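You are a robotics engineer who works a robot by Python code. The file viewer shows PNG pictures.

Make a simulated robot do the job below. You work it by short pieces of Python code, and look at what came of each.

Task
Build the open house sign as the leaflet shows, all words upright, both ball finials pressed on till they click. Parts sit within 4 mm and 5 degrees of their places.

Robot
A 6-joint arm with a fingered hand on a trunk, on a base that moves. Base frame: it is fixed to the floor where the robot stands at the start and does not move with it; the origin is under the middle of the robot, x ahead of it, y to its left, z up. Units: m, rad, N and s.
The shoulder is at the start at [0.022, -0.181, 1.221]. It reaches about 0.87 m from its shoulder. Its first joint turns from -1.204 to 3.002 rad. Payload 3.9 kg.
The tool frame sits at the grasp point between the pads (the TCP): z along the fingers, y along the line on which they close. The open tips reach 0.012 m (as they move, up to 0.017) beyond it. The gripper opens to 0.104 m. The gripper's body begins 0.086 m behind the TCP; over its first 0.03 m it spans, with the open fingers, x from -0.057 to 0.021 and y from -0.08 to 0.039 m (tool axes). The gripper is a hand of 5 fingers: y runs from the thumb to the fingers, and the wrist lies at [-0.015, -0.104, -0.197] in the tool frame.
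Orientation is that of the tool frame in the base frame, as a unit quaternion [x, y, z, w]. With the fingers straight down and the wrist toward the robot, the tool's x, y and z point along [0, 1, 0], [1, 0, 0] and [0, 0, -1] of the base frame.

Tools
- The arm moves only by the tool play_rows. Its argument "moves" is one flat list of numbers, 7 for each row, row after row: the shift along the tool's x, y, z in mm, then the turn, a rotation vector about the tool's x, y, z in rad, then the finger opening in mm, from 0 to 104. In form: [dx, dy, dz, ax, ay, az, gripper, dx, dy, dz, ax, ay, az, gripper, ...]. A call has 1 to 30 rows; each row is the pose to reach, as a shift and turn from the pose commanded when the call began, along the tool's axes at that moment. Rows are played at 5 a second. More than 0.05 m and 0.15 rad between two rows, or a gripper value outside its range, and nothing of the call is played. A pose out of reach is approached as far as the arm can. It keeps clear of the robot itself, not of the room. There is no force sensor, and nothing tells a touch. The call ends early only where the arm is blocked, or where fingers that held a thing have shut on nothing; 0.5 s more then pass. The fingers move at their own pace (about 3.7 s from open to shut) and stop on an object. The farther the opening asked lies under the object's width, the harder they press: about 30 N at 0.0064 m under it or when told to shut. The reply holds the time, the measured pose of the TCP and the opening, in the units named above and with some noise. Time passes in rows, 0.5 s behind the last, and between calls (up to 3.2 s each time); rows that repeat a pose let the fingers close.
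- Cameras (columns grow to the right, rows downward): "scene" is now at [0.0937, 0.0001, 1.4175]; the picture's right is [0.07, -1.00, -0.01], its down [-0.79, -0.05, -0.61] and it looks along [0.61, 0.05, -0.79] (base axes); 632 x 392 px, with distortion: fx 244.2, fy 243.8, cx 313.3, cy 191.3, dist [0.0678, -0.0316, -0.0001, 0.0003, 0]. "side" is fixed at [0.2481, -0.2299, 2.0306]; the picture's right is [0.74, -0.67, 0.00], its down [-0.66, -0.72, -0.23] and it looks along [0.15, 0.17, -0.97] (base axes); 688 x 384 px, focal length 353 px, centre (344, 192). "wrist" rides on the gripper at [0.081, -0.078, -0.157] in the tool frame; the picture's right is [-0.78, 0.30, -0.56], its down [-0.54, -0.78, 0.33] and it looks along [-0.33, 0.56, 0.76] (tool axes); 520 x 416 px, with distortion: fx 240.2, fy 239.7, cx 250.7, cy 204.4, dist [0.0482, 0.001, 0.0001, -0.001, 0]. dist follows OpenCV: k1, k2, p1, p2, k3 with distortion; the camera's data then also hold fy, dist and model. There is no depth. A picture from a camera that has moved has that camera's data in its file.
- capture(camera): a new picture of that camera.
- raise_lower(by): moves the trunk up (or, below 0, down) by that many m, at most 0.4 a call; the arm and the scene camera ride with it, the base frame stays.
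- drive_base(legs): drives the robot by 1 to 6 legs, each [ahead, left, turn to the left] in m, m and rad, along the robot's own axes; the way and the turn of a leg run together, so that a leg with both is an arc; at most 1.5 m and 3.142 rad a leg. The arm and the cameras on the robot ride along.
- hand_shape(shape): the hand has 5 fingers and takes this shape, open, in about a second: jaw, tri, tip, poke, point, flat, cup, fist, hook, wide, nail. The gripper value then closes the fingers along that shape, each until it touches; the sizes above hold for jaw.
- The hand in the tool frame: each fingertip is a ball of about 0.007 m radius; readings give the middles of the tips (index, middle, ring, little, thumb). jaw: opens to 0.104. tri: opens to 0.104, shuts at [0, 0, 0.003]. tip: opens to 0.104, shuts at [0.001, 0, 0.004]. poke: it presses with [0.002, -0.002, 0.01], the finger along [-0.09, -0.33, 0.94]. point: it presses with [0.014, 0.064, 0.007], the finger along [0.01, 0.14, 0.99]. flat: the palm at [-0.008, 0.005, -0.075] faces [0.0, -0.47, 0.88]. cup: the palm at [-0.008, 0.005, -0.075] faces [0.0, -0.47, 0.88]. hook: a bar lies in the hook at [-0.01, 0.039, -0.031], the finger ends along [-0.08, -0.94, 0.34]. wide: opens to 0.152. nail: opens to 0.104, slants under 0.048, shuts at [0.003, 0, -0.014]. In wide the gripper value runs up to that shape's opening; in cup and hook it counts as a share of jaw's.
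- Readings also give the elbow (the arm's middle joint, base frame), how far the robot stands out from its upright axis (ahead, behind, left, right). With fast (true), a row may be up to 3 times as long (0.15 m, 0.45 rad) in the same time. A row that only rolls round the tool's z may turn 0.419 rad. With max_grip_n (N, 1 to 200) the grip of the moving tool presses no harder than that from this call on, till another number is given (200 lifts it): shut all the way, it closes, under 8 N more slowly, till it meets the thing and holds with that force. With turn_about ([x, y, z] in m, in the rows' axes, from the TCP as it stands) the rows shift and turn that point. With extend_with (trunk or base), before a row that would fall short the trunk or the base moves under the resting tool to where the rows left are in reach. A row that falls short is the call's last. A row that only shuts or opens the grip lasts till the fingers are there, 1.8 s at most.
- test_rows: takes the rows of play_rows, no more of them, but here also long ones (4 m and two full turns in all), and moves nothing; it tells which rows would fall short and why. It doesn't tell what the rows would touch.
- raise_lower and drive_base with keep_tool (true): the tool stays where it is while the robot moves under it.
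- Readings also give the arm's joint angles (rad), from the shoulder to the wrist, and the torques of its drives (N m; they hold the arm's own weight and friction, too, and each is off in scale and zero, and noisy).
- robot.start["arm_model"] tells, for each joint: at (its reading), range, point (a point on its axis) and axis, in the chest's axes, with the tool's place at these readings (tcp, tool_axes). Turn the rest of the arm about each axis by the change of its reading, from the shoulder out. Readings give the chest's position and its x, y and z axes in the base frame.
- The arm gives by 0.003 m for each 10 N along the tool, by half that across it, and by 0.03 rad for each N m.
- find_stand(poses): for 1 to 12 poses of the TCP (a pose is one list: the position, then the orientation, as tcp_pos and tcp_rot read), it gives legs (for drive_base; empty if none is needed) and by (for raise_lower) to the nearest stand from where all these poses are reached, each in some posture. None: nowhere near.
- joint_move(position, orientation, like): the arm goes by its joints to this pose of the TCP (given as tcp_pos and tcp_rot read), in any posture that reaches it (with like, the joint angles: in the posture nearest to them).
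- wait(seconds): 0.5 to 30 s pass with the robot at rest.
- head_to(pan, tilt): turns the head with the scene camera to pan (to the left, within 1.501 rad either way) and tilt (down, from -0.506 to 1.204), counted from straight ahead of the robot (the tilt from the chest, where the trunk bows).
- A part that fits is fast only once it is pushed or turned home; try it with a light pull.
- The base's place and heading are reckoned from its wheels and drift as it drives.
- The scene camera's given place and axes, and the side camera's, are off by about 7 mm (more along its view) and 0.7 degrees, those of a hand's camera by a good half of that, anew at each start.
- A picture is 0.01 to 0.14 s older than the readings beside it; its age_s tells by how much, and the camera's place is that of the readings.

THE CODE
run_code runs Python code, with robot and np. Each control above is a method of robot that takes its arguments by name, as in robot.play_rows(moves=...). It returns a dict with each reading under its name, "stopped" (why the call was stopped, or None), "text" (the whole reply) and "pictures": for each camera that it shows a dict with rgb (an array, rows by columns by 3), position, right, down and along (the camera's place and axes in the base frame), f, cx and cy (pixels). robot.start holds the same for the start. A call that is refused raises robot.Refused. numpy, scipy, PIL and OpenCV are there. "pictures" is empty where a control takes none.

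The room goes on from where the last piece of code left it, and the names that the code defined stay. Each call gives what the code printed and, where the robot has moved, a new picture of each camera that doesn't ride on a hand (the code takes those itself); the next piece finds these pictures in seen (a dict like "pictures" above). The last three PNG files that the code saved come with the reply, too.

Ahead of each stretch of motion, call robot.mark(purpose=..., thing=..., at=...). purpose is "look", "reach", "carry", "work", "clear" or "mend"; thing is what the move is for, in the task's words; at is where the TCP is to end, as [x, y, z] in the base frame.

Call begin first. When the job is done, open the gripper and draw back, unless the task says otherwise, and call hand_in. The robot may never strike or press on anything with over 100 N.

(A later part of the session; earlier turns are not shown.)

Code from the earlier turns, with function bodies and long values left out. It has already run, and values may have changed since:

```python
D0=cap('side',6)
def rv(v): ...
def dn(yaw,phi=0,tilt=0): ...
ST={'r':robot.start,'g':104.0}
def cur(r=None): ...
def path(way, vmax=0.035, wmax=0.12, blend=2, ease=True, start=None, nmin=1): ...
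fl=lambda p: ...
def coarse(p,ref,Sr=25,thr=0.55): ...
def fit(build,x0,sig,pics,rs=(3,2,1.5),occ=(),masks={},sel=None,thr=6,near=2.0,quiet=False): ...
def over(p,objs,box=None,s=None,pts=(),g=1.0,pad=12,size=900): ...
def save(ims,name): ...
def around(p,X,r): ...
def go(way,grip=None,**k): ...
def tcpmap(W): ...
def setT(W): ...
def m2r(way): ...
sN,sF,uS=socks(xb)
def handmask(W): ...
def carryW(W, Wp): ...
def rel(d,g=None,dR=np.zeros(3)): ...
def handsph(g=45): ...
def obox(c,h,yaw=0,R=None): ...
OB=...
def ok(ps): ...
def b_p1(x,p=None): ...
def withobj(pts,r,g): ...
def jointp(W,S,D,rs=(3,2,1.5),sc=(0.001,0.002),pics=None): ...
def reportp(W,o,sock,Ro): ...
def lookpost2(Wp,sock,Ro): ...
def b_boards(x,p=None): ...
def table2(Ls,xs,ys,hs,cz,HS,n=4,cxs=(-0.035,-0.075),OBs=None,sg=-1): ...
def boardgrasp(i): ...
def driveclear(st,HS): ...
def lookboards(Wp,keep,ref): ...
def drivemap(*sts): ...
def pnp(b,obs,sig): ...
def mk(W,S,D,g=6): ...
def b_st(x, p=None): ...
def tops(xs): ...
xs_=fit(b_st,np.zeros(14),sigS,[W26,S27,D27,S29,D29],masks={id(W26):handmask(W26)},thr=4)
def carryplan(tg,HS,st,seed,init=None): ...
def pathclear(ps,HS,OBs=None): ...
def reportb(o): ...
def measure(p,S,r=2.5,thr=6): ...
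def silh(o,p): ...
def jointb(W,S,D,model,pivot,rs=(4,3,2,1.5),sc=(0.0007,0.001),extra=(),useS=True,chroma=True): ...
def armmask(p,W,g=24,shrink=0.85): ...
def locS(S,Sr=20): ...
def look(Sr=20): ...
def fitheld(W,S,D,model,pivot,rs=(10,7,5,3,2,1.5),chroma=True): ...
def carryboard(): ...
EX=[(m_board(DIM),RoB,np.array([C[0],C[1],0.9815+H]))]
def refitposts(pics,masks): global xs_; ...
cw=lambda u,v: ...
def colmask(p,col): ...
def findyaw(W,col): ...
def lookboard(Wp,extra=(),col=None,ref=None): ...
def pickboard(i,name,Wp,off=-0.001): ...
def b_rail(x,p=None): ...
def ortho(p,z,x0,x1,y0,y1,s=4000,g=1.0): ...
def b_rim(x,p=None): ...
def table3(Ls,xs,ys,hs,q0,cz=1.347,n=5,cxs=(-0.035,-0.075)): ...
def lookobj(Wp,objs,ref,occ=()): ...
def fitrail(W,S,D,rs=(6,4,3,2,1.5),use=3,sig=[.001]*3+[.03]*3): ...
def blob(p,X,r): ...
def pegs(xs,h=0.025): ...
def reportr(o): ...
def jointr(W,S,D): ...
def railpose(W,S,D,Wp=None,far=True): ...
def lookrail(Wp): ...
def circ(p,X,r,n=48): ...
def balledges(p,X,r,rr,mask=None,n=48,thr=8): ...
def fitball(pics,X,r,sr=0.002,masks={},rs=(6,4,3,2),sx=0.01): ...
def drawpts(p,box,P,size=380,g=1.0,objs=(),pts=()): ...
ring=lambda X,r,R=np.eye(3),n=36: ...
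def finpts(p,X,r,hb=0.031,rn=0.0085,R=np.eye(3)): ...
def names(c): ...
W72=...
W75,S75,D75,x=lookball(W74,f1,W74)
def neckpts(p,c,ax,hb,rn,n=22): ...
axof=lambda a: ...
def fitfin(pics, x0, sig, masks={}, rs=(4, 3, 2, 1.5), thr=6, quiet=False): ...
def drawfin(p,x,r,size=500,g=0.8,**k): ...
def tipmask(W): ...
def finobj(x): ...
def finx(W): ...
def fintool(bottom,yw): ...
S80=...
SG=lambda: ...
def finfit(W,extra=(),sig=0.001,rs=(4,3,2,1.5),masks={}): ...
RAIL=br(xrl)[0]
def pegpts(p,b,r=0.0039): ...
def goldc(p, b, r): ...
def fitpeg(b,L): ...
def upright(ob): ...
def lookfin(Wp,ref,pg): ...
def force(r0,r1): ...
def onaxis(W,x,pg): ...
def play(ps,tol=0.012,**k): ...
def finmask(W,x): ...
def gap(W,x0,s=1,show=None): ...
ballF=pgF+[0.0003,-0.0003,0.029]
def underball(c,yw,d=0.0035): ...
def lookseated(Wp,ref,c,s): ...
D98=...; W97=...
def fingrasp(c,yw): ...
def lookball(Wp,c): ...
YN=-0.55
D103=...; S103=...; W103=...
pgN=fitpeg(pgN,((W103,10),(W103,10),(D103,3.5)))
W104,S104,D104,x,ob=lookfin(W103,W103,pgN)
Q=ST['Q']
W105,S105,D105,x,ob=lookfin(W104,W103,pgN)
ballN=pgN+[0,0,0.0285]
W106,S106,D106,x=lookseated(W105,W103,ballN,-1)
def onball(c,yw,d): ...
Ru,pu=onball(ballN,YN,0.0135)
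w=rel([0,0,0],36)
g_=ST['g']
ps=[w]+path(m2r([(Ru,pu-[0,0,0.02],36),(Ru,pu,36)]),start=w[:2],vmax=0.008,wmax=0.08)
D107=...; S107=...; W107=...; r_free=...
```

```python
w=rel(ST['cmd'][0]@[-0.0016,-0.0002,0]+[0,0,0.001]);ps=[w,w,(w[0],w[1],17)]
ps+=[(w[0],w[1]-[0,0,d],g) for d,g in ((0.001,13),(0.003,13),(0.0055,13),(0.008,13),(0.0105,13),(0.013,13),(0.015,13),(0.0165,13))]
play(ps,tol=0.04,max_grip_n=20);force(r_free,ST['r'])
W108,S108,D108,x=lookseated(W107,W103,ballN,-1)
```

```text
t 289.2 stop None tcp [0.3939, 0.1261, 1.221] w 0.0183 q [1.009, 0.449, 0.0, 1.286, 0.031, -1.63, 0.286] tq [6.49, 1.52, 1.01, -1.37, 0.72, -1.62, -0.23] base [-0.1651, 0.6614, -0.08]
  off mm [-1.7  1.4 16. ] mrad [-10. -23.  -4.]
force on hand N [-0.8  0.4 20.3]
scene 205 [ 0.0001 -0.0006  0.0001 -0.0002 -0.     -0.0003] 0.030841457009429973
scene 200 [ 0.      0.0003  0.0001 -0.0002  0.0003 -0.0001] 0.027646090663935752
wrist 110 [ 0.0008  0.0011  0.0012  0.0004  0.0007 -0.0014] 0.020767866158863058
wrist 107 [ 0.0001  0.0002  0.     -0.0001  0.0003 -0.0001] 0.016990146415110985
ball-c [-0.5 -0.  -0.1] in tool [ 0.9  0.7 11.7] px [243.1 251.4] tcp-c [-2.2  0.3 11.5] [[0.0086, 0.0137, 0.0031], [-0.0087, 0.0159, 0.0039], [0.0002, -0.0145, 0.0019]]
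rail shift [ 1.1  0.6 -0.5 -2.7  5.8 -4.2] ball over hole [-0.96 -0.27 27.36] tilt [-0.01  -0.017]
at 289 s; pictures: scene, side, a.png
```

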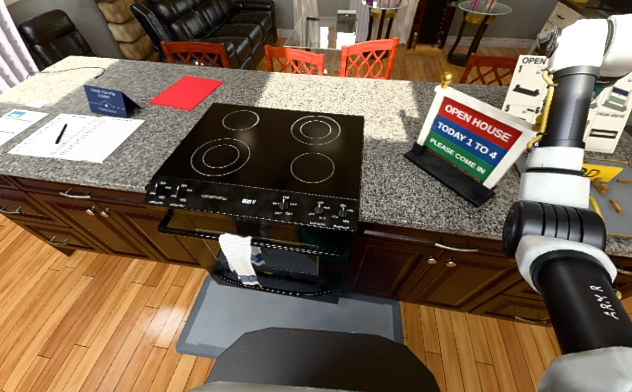

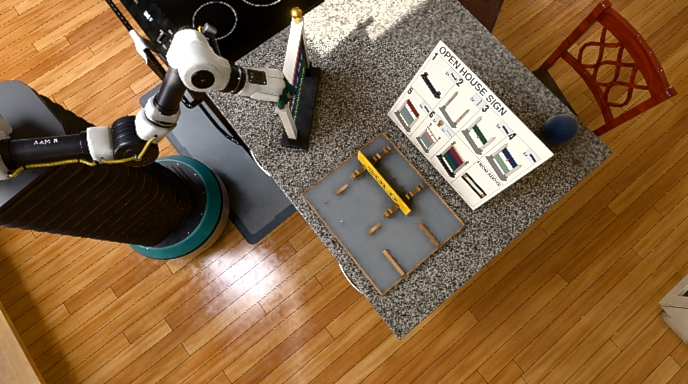

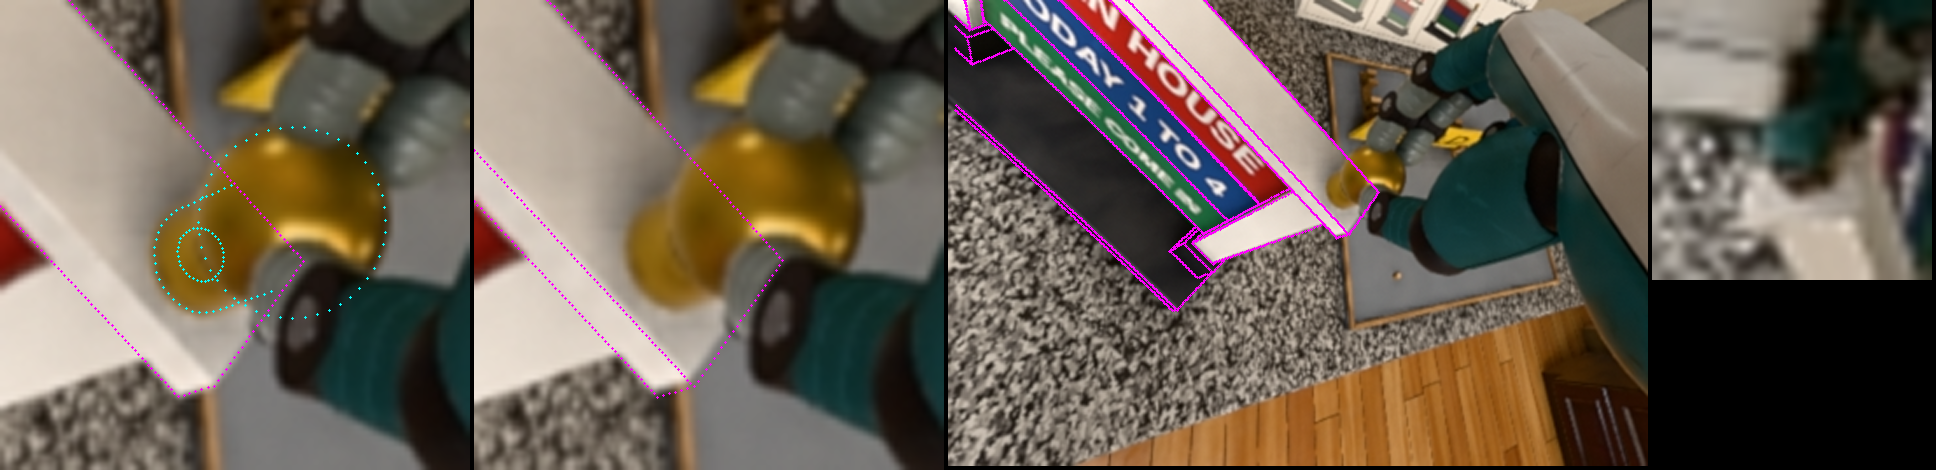

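```python
ps=[(w[0],w[1]-[0,0,d],g) for d,g in ((0.014,13),(0.009,13),(0.004,13),(0.001,17))]+[(w[0],w[1]-[0,0,0.001],34)]
sh=w[0]@[0.0007,0.0003,0]
ps+=[(w[0],w[1]+sh-[0,0,d],34) for d in (0.003,0.008,0.013,0.017,0.0185)]
play(ps,tol=0.02);W109,S109,D109,x=lookseated(W107,W103,ballN,-1);r_free=ST['r']
```

```text
t 291.8 stop None tcp [0.3939, 0.1255, 1.2041] w 0.0315 q [0.983, 0.447, 0.0, 1.292, 0.038, -1.628, 0.293] tq [18.33, 5.38, 0.98, 5.92, -0.84, 0.7, -0.02] base [-0.1651, 0.6614, -0.08]
  off mm [-2.4  0.4  1.1] mrad [ 2. -3. -1.]
scene 207 [-0.0001  0.0001 -0.0002 -0.0001  0.0006 -0.0002] 0.035090307793126385
scene 206 [-0.     -0.     -0.0002  0.0001  0.     -0.0002] 0.037629088800784416
wrist 104 [ 0.0003  0.0005  0.      0.0017 -0.0007  0.0005] 0.021155348800590446
wrist 100 [ 0.0001  0.0002  0.0001 -0.0002  0.0004 -0.0002] 0.021033457886467488
ball-c [ 0.  -0.  -0.1] in tool [-0.1  1.5 -4.9] px [255.8 247.1] tcp-c [-1.   0.6 -5.1] [[0.0095, 0.0237, 0.0033], [-0.0088, 0.0237, 0.0038], [0.0002, -0.025, 0.003]]
rail shift [ 0.  -0.1 -0.4 -1.9  4.4 -3.6] ball over hole [ 0.65  0.17 27.16] tilt [-0.002 -0.001]
at 292 s; pictures: scene, side, a.png
```

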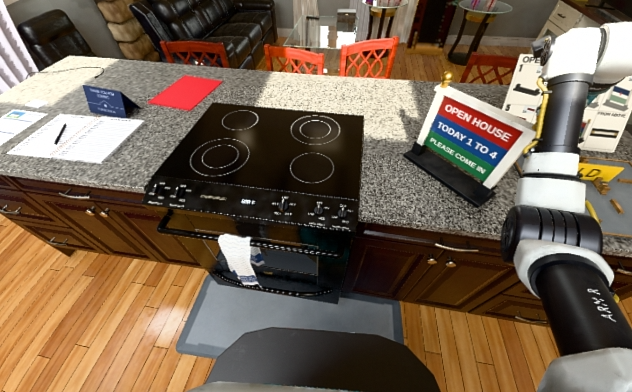

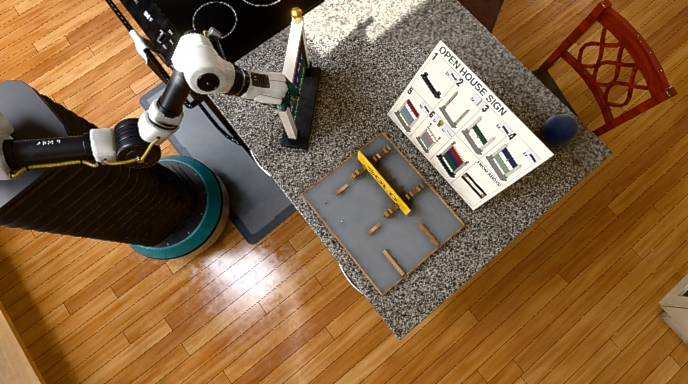

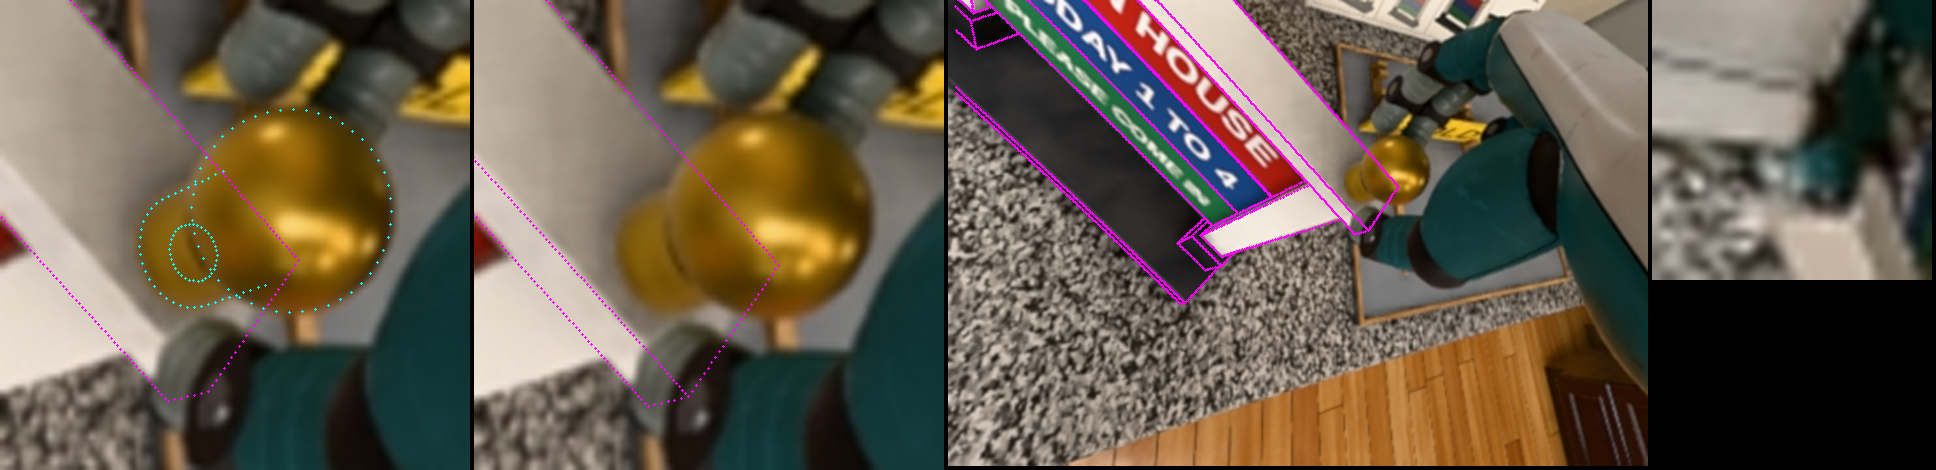

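```python
w=rel([0,0,0]);ps=[(w[0],w[1],21)]+[(w[0],w[1]+[0,0,d],21) for d in (0.0005,0.002,0.004,0.006,0.007)]
play(ps,max_grip_n=5);force(r_free,ST['r'])
W110,S110,D110,x=lookseated(W109,W103,ballN+[0,0,cur()[1][2]-r_free['tcp_pos'][2]-0.0005],-1)
save([over(p,[RAIL]+b_st(xs_),around(p,pgN+0.02*uS-[0,0,0.02],26),size=450) for p in (S109,S110,D109,D110)],'b.png')
save([over(p,[],(130,190,290,330),s=5) for p in (W109,W110)],'c.png')
```

```text
t 293.7 stop None tcp [0.3942, 0.1253, 1.2108] w 0.0219 q [1.0, 0.445, 0.0, 1.286, 0.035, -1.639, 0.286] tq [20.03, 5.08, 0.98, 7.0, -1.2, 0.98, -0.02] base [-0.1651, 0.6614, -0.08]
  off mm [-2.1  0.2  0.8] mrad [ 2. -3. -1.]
force on hand N [ 0.5  0.1 -3.2]
scene 207 [-0.0002  0.     -0.      0.0001  0.0006 -0.0005] 0.03656355233729869
scene 206 [-0.      0.      0.     -0.      0.     -0.0001] 0.040541433396981574
wrist 108 [ 0.0007 -0.0003 -0.0003 -0.001  -0.0004 -0.001 ] 0.018475667760341707
wrist 104 [ 0.0001 -0.0001  0.0001 -0.0002 -0.0002 -0.    ] 0.01926277928784259
ball-c [-0.2  1.7 -0.2] in tool [ 1.3 -0.4 -4.7] px [253.5 248.4] tcp-c [-0.3  0.2 -4.8] [[0.0083, 0.0177, 0.0032], [-0.0076, 0.0179, 0.0043], [0.0002, -0.0202, 0.0042]]
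rail shift [ 1.5 -1.9  0.2 -1.5  0.9  7.1] ball over hole [ 0.02  0.   28.02] tilt [-0.019 -0.005]
at 294 s; pictures: scene, side, a.png, b.png, c.png
```

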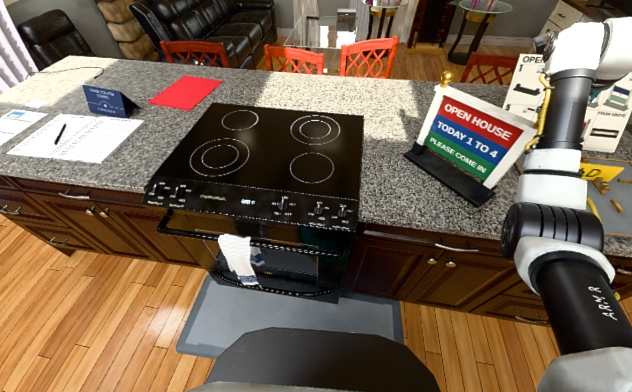

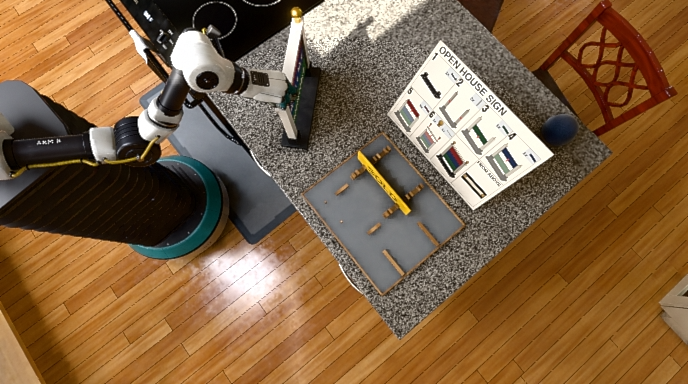

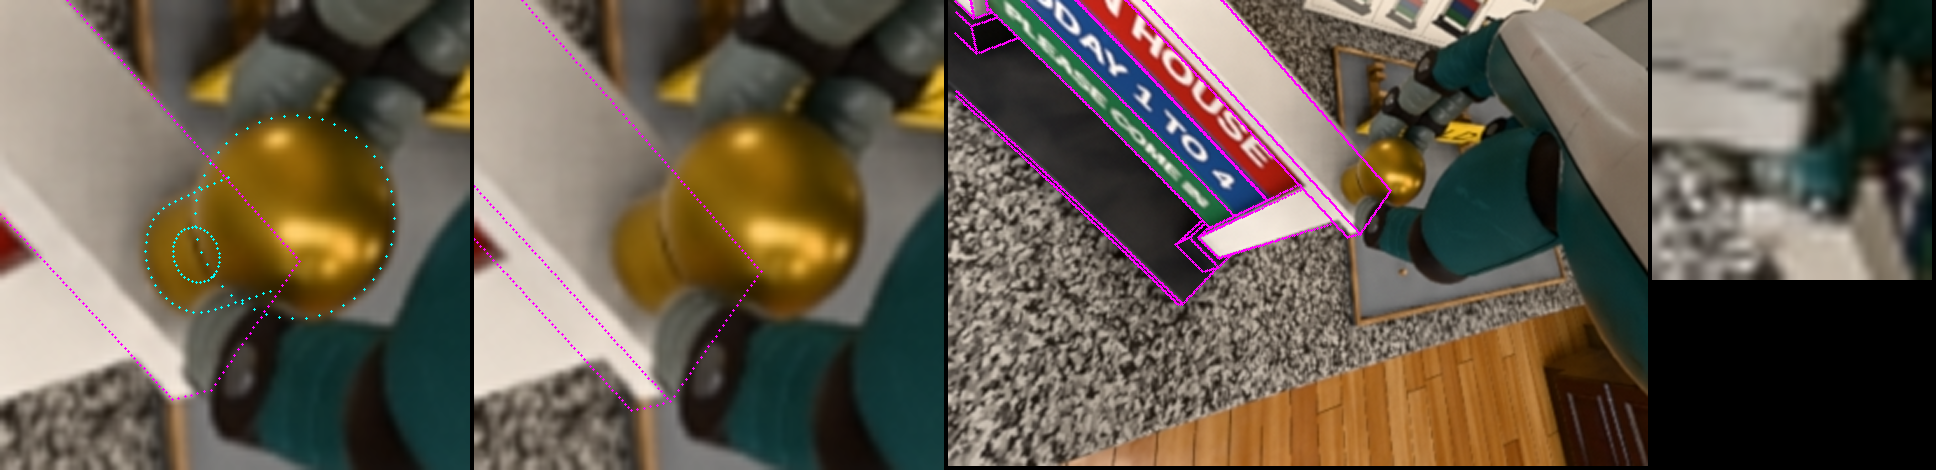

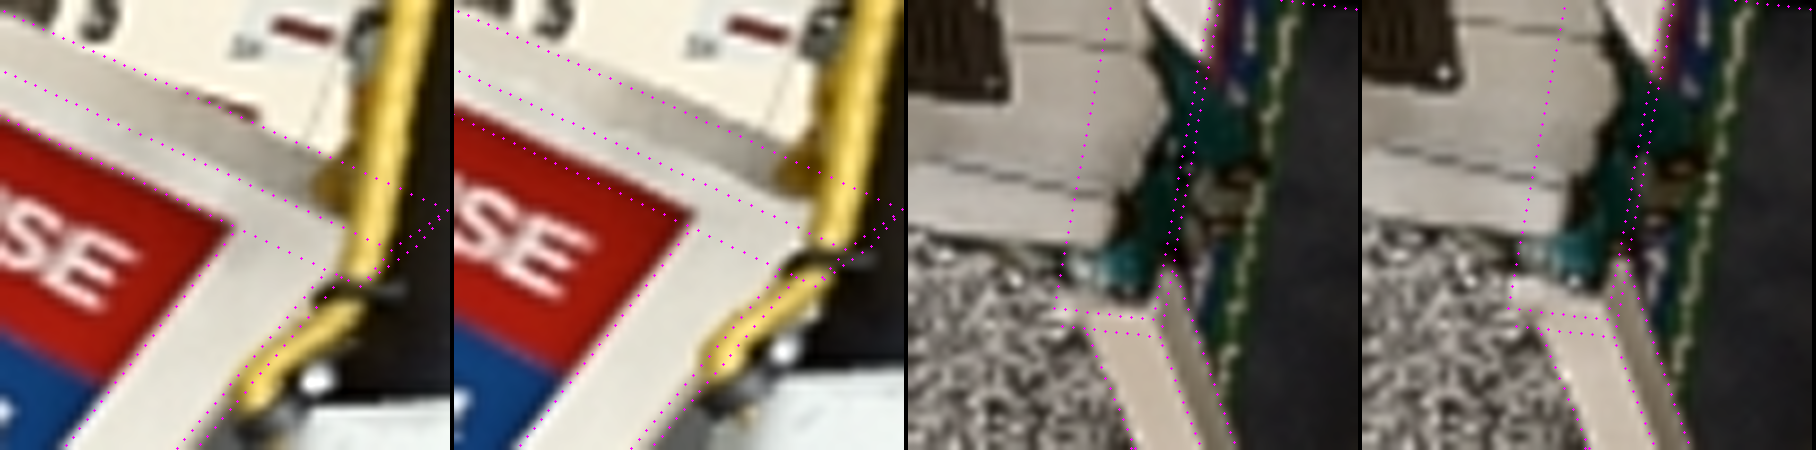

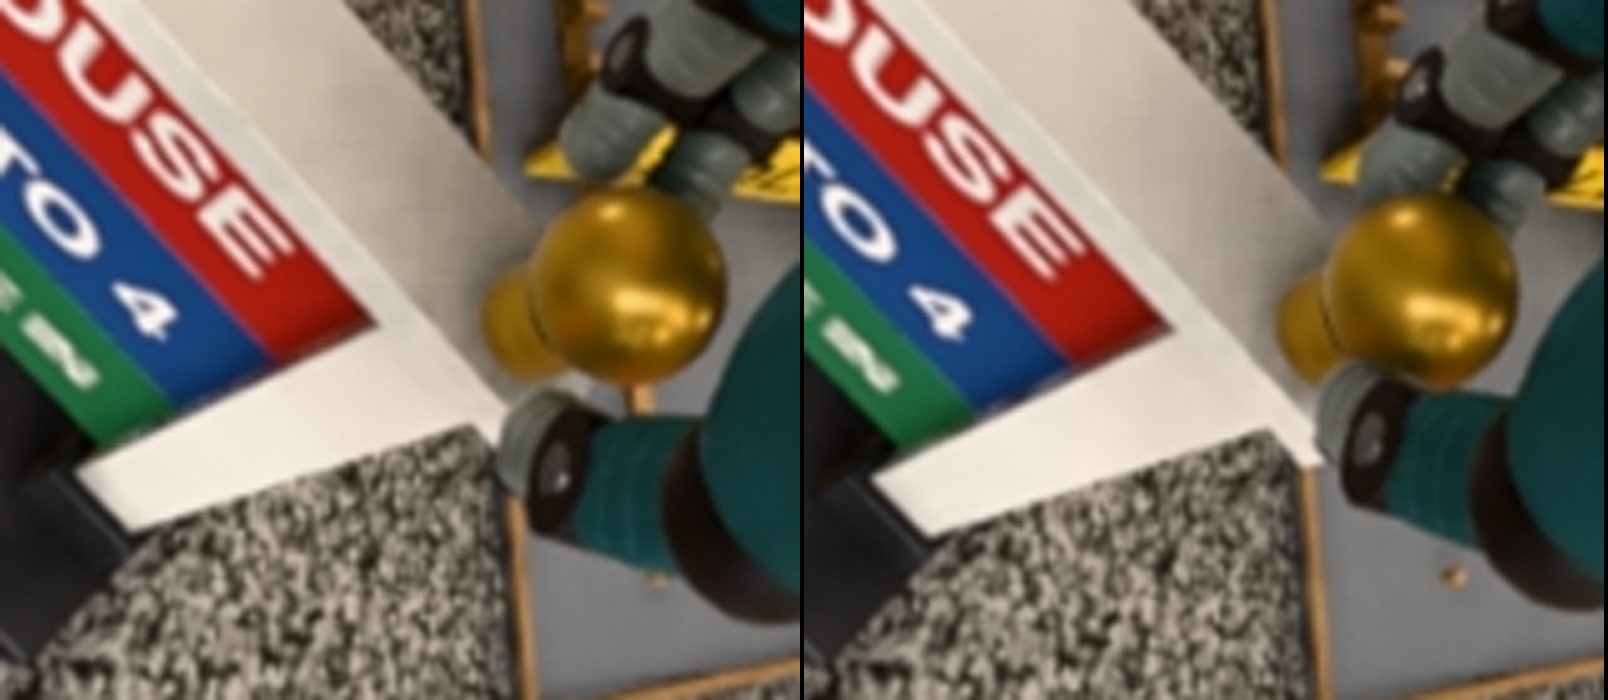

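```python
play([rel([0,0,-d]) for d in (0.0015,0.004,0.0065,0.009,0.011)],tol=0.03);force(r_free,ST['r'])
W111,S111,D111,x=lookseated(W110,W103,ballN,-1)
save([over(p,[RAIL]+b_st(xs_),around(p,pgN+0.02*uS-[0,0,0.02],26),size=450) for p in (S109,S111,D109,D111)],'b.png')
```

```text
t 295.0 stop None tcp [0.3951, 0.1239, 1.1999] w 0.022 q [0.977, 0.449, 0.0, 1.29, 0.04, -1.621, 0.295] tq [17.94, 4.82, 0.96, 5.47, -0.81, 0.76, -0.03] base [-0.1651, 0.6614, -0.08]
  off mm [-1.2 -1.2  0.9] mrad [ 1. -6. -1.]
force on hand N [-0.8  0.6  1. ]
scene 206 [ 0.0002  0.0001  0.0003 -0.0002  0.0006 -0.0003] 0.03591871611766351
scene 202 [-0.     -0.     -0.0001  0.      0.     -0.0001] 0.03844726190024517
wrist 100 [-0.0008  0.0007  0.0001  0.0016  0.0001 -0.0005] 0.02072630650063445
wrist 98 [ 0.0002  0.      0.0002 -0.0004 -0.0001 -0.0001] 0.020832916227604414
ball-c [ 0.4 -0.2 -0. ] in tool [ 0.3  1.5 -8.4] px [257.9 246. ] tcp-c [-0.6 -0.  -8.5] [[0.009, 0.0162, 0.0029], [-0.0092, 0.0168, 0.0037], [0.0001, -0.0168, 0.0037]]
rail shift [ 0.4 -0.5 -0.4 -2.   4.4 -2. ] ball over hole [ 0.89  0.23 26.89] tilt [-0.011 -0.003]
at 295 s; pictures: scene, side, a.png, b.png
```

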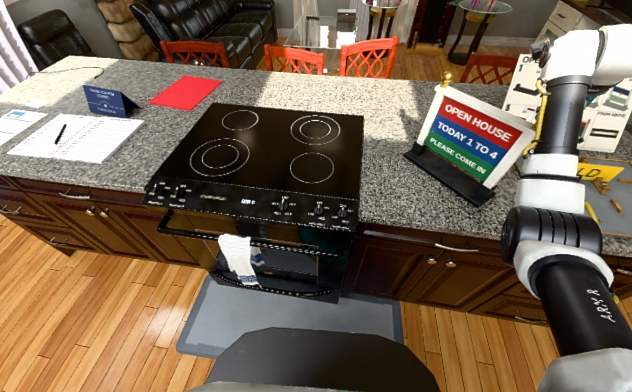

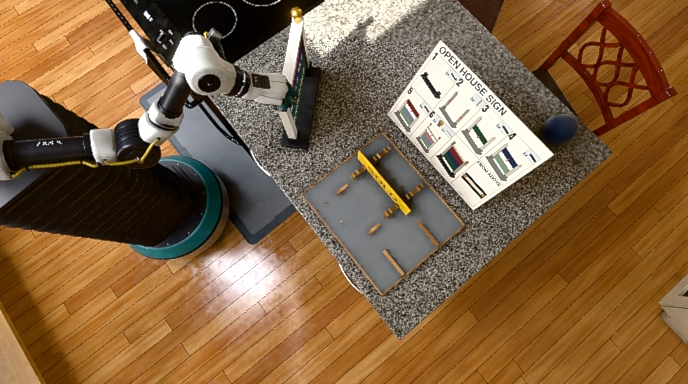

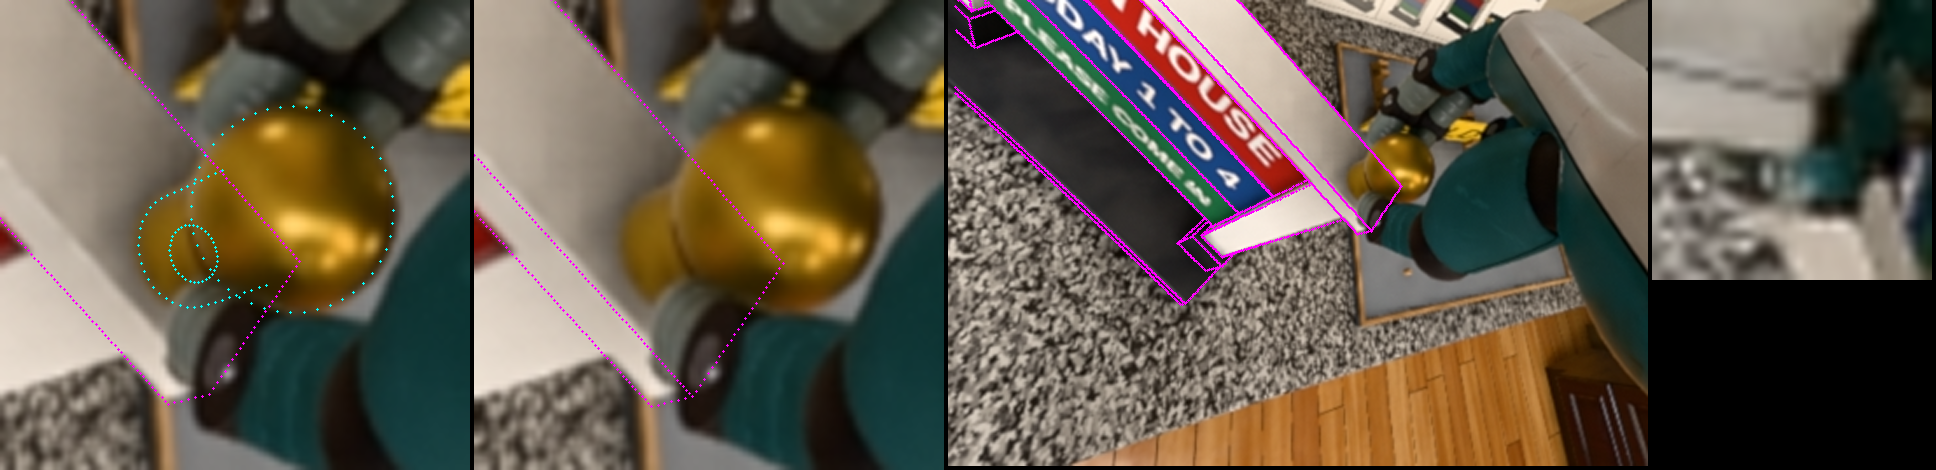

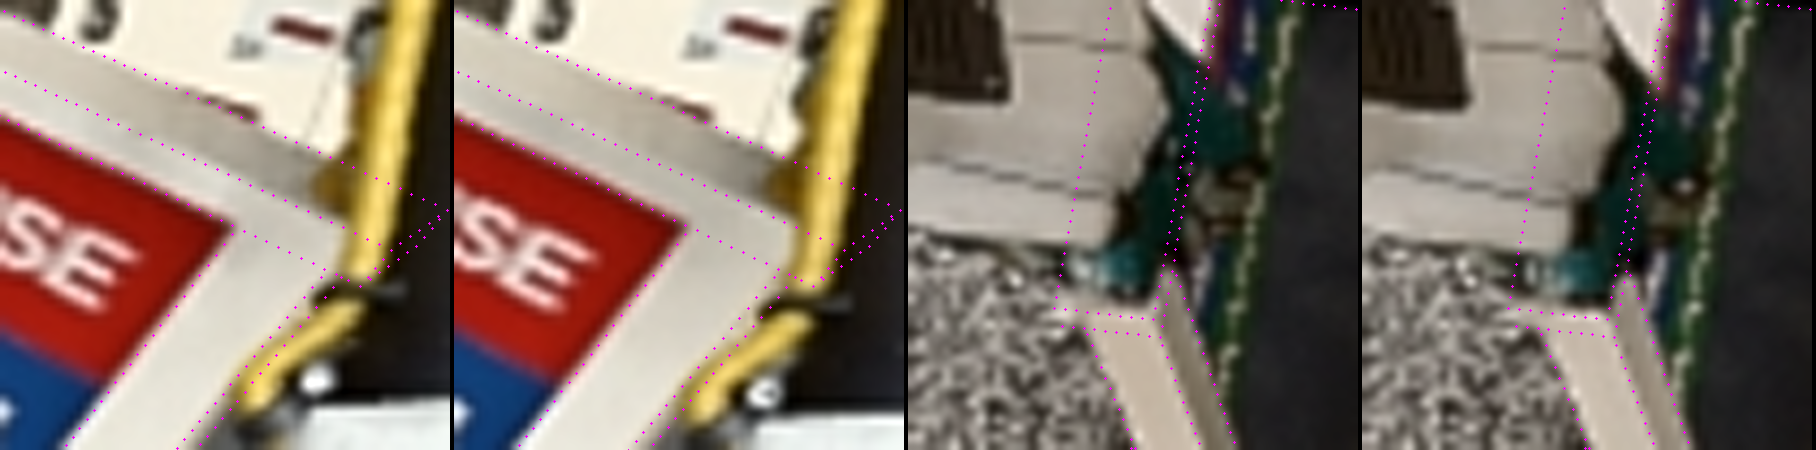

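```python
OB['finN']=obox(ballN-[0,0,0.007],[.015,.015,.022]);setT(W111);R,t=tcpmap(W111)
g_=ST['g'];ST['g']=42
ps=[rel([0,0,0],42)]+path(m2r([(R,t+[0,0,0.055],52),(dn(-0.55,0,-0.35),[0.31,0.17,1.29],75)]),start=ST['cmd'],vmax=0.02,wmax=0.1,blend=2);ST['g']=g_
c=pathclear(ps[4:],handsph(60))
if ok(ps) and c>0.008:
    robot.mark(purpose='clear',thing='second ball finial',at=fl(ps[-1][1]))
    play(ps);W112,S112,D112=look(10);carryW(W112,W111);coarse(W112,W103,10)
    ALL=b_st(xs_)+EX+[RAIL];fp=lambda p:np.vstack([circ(p,ballN,0.015),circ(p,ballF,0.015)])
    save([drawpts(W112,(0,0,520,416),fp(W112),size=1300,objs=ALL)],'a.png')
    save([drawpts(S112,(395,55,575,215),fp(S112),size=1000,objs=ALL),drawpts(D112,(260,0,335,155),fp(D112),size=890,objs=ALL)],'b.png')
```

```text
tcp in map [0.4176 0.1976 1.2003] cmd-map mm [-21.3 -72.5  -1.4] mrad [  -1.8    4.5 -111.3]
path clear [0.022 0.029 0.037 0.044 0.054 0.068 0.08  0.087] marg 0.27 [ 0.59  0.96  0.    1.95  0.44 -1.63  0.66]
12 every row is in reach
t 299.2 stop None tcp [0.2852, 0.1107, 1.2899] w 0.0711 q [0.609, 0.937, 0.0, 1.96, 0.422, -1.658, 0.644] tq [12.45, 9.66, 0.99, 2.68, -1.12, 0.71, -0.1] base [-0.1651, 0.6614, -0.08]
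  off mm [-1.5  0.9  0.7] mrad [ 2. -4. -3.]
scene 214 [ 0.0002 -0.0002  0.0002 -0.0004  0.0003  0.    ] 0.03275083125150502
scene 206 [-0.0001 -0.0001 -0.0001  0.0001 -0.0001 -0.0001] 0.03284456869099017
wrist 65 [ 0.0006 -0.0013  0.0001  0.0001  0.0007  0.001 ] 0.028016523441280583
at 299 s; pictures: scene, side, a.png, b.png
```

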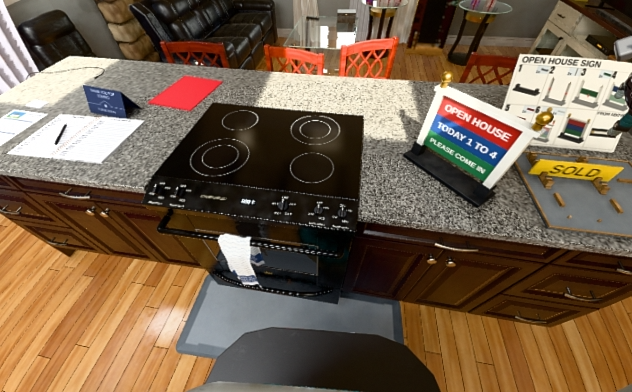

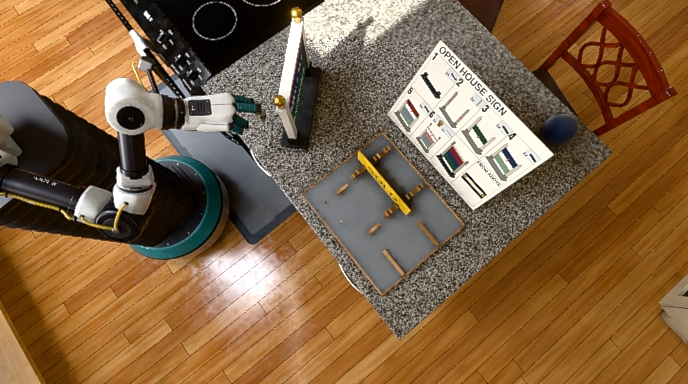

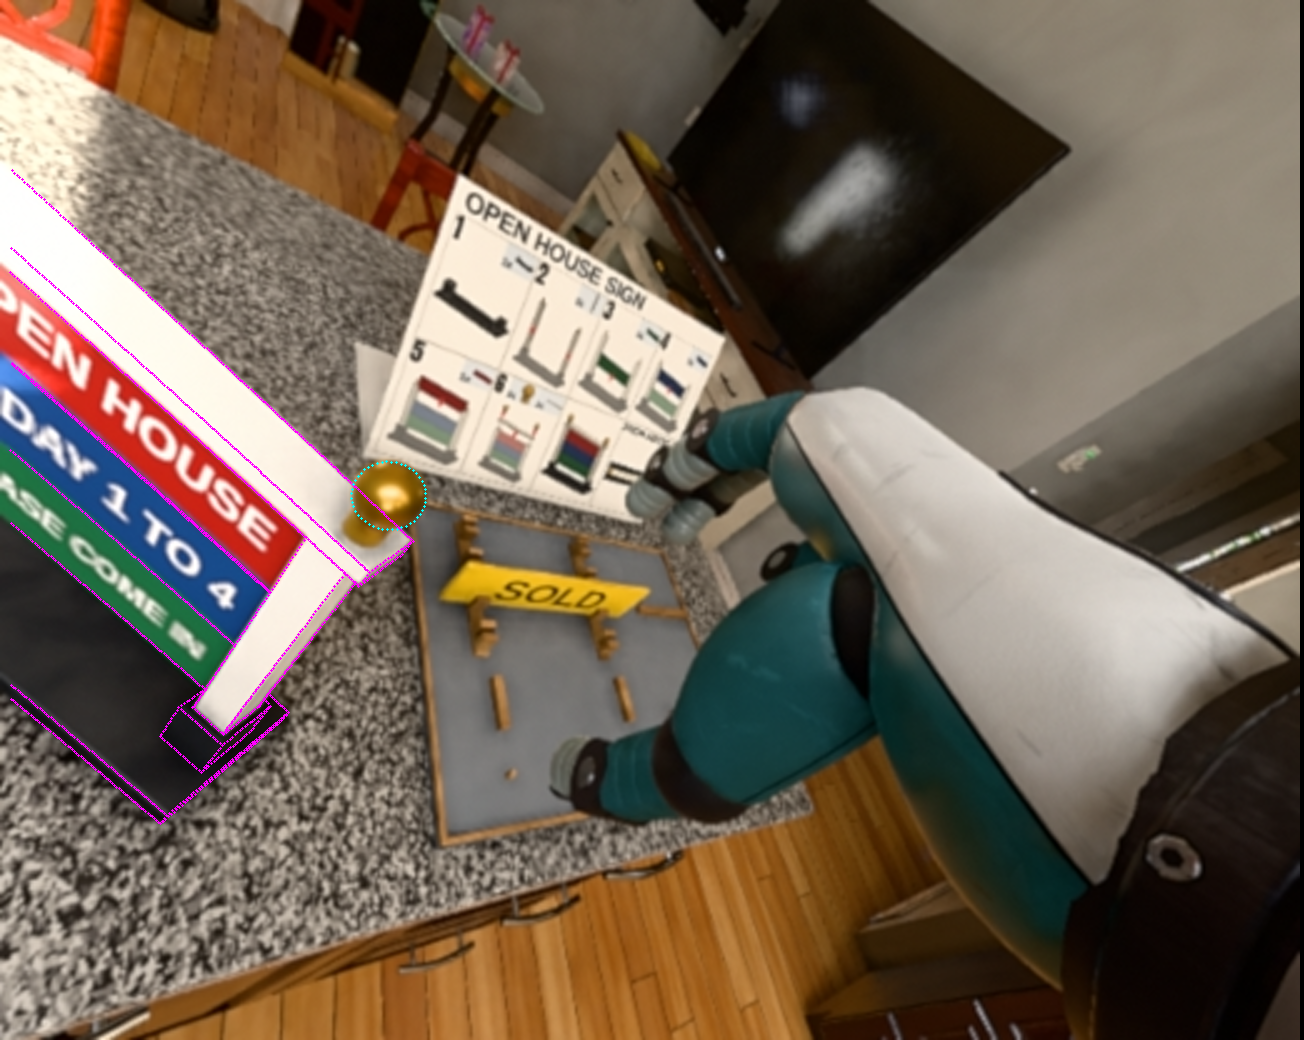

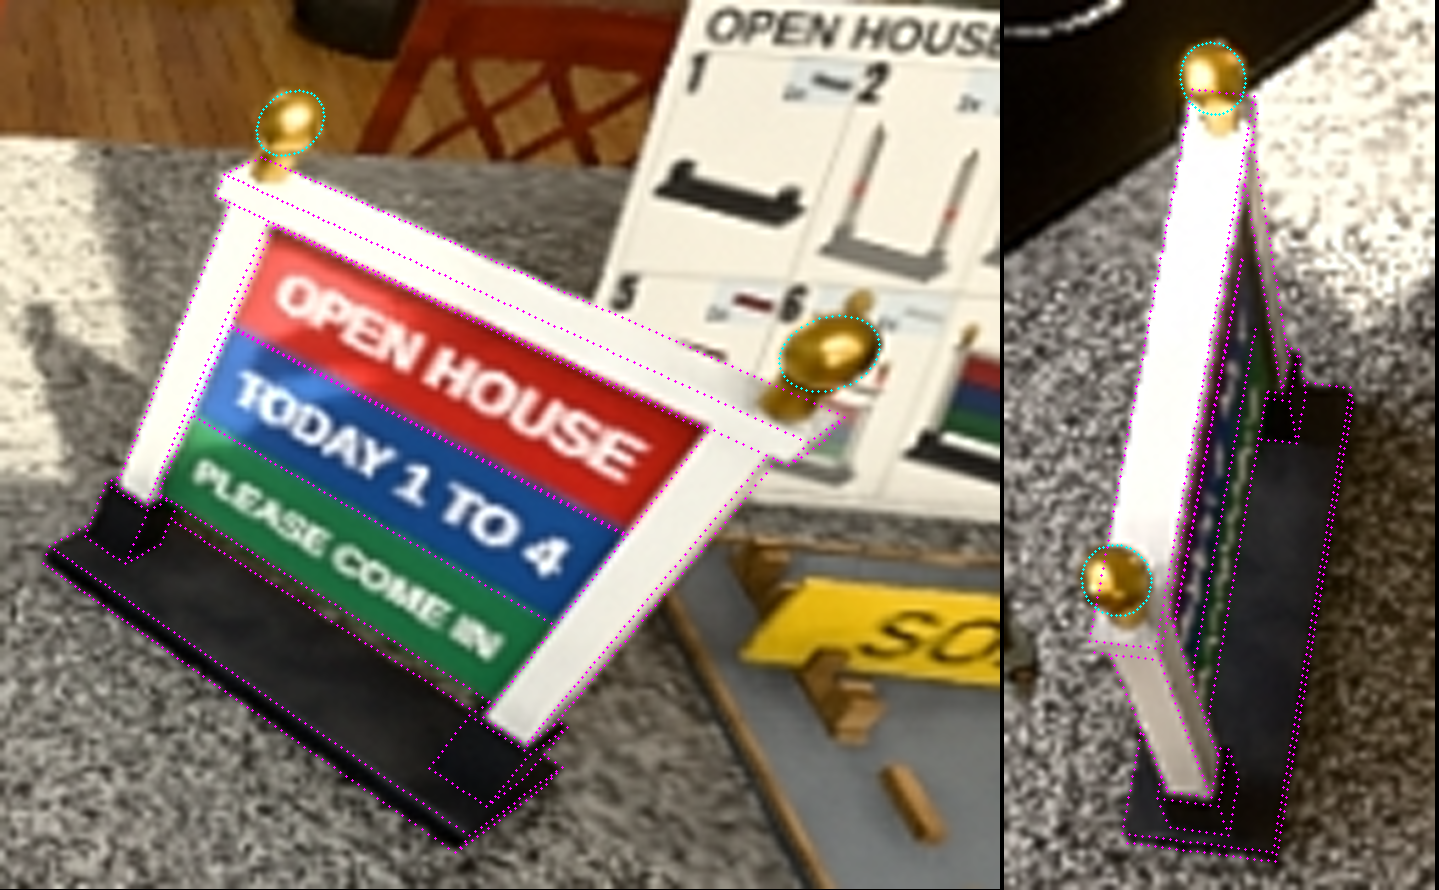

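```python
OCC=[RAIL];refitposts([W112,S112,D112],{id(W112):handmask(W112)})
def b_all(x,p=None):
    return [(m,R@rv([0,x[2*i+1],0]),t+[0,0,x[2*i]]) for i,(m,R,t) in enumerate(EX+[RAIL])]
y=fit(b_all,np.zeros(8),[.003,.02]*4,[W112,S112],occ=b_st(xs_),masks={id(W112):handmask(W112)},near=0);print('boards, rail: dz mm / tilt mrad',(y*1000).round(1))
for c in (ballN,ballF): b_=fitball([W112,S112,D112] if c is ballN else [W97,S112,D112],c,0.015,0.0003,rs=(3,2,1.5));print(((b_[:3]-c)*1000).round(1))
save([D0['rgb'],D112['rgb']],'a.png')
save([over(p,[],(150,20,215,100),size=500,g=0.6) for p in (D0,D103,D98)]+[over(S112,[],(140,170,370,240),size=700,g=0.6)],'b.png')
```

```text
wrist 186 res 0.13; scene 168 res 0.24; side 82 res 0.15; sd [2.19 1.17 5.89 2.   3.56 3.82 9.37 2.   0.14 0.14 1.44 0.66 0.76 0.37]
posts [ 4.9  1.1 -7.8  1.3  1.8  1.5 -1.3  1.2 -0.5  1.1  1.6  0.6  1.   0.8] [array([-124.5,   -0. ,  190.8]), array([125.6,   1. , 190.7])]
wrist 443 res 0.14; scene 287 res 0.13; sd [0.19 2.77 0.1  1.81 0.12 1.99 0.06 1.  ]
boards, rail: dz mm / tilt mrad [  0.4 -11.1   1.8   3.6   1.    2.5   0.3   2.5]
ball [0.4182 0.1977 1.2096 0.0145] res 0.19 [44, 13, 14]
[-0.   0.1  0.8]
ball [0.6172 0.3631 1.21   0.0148] res 0.19 [44, 14, 16]
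[0.3 0.8 0.8]
at 299 s; pictures: a.png, b.png
```

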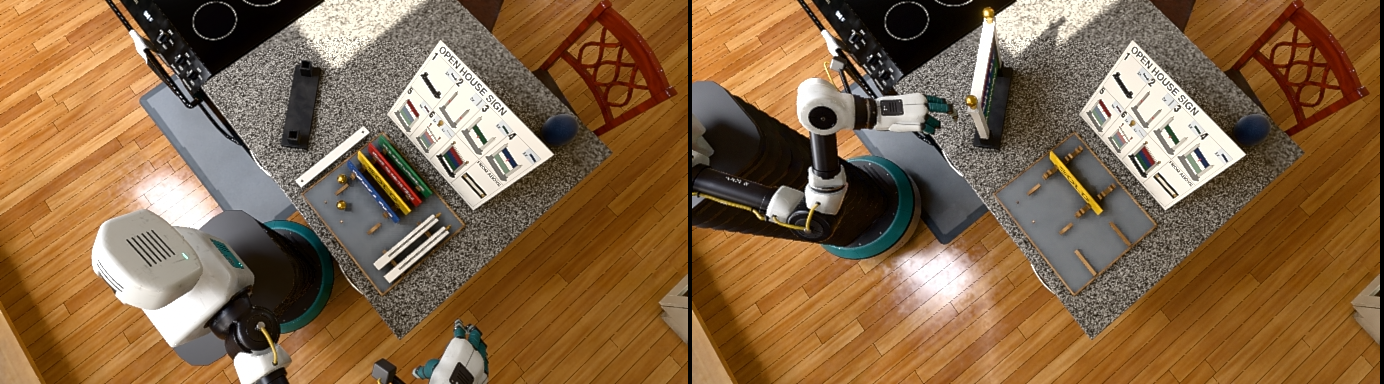

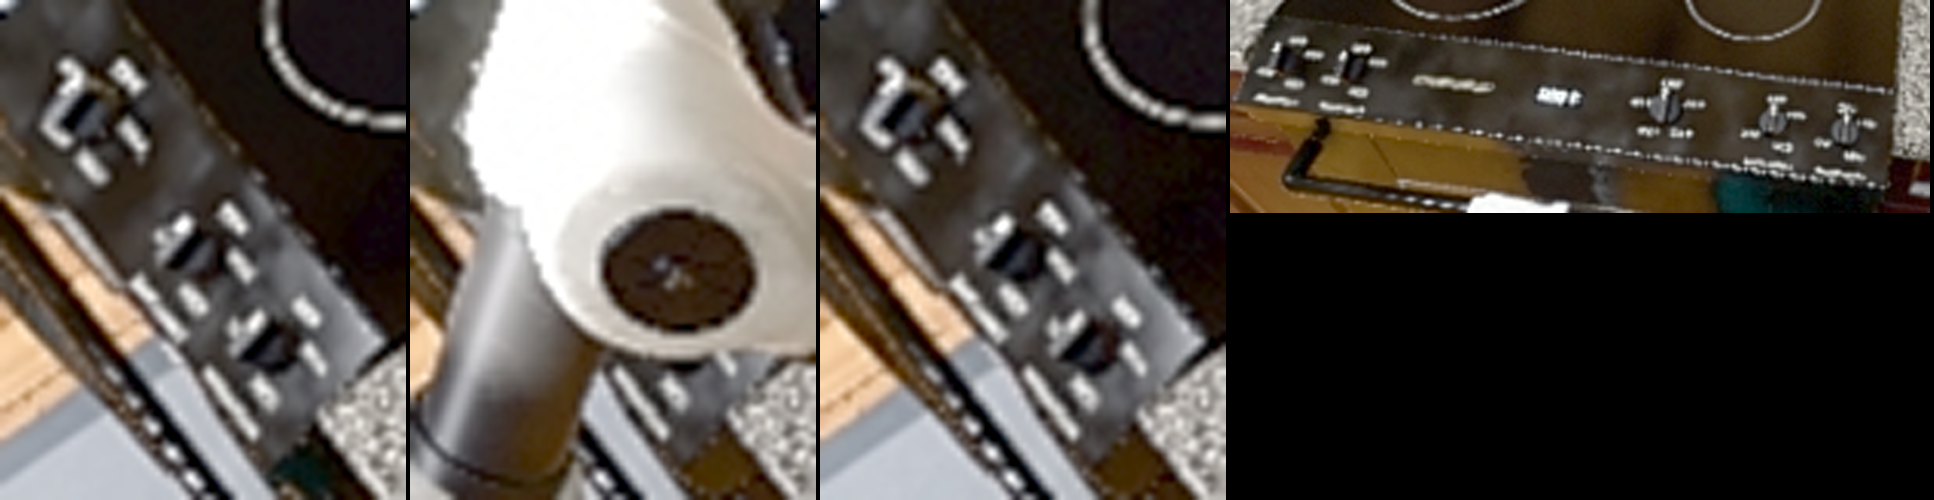

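```python
for nm,pp in (('before pulls',[W72,S75,S80]),('after far pull',[W103,S103]),('end',[W112,S112])):
    y=fit(b_all,np.zeros(8),[.003,.02]*4,pp,occ=b_st(xs_),masks={id(pp[0]):handmask(pp[0])},near=0,quiet=True);print(nm,(y*1000).round(1))
for S in (S103,S112):
    y=fit(b_all,np.zeros(8),[.003,.02]*4,[S],occ=b_st(xs_),near=0,quiet=True);print((y*1000).round(1))
save([over(p,[],(395,55,575,215),size=850) for p in (S103,S112)],'a.png')
```

```text
before pulls [-1.3  3.9  1.1  7.5  0.1  3.9 -0.  -0.1]
after far pull [ 0.4 -0.9  1.5 -3.6  1.  -3.5  0.2  0.3]
end [  0.4 -11.1   1.8   3.6   1.    2.5   0.3   2.5]
[ 1.5 -2.7  2.4 -0.   1.8  2.8  0.3  1.1]
[1.2 5.1 2.  4.  1.5 5.6 0.3 3.2]
at 299 s; pictures: a.png
```

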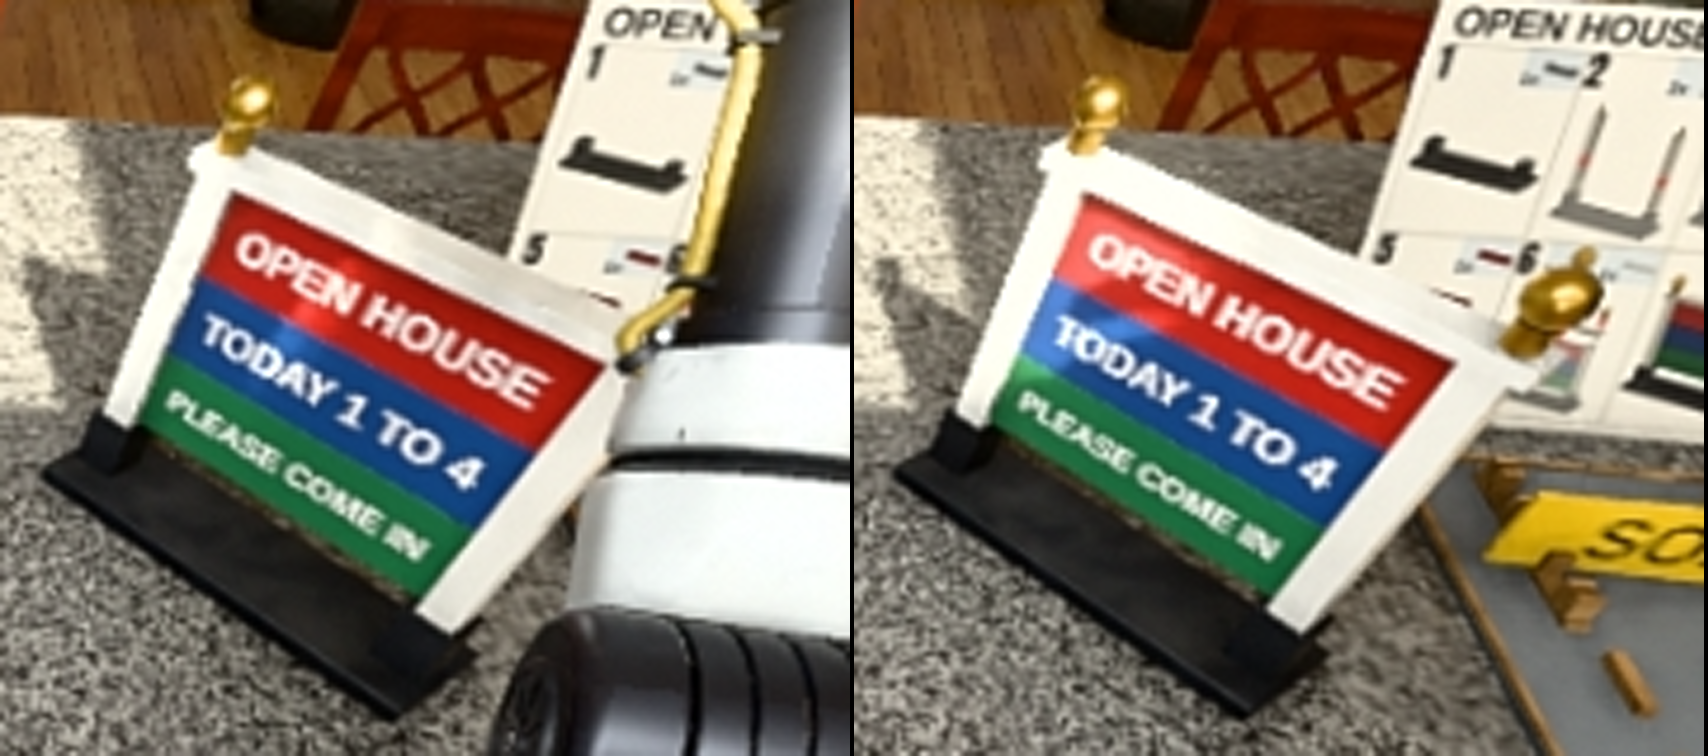

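Request:
hand_in()

```text
Handed in.
```

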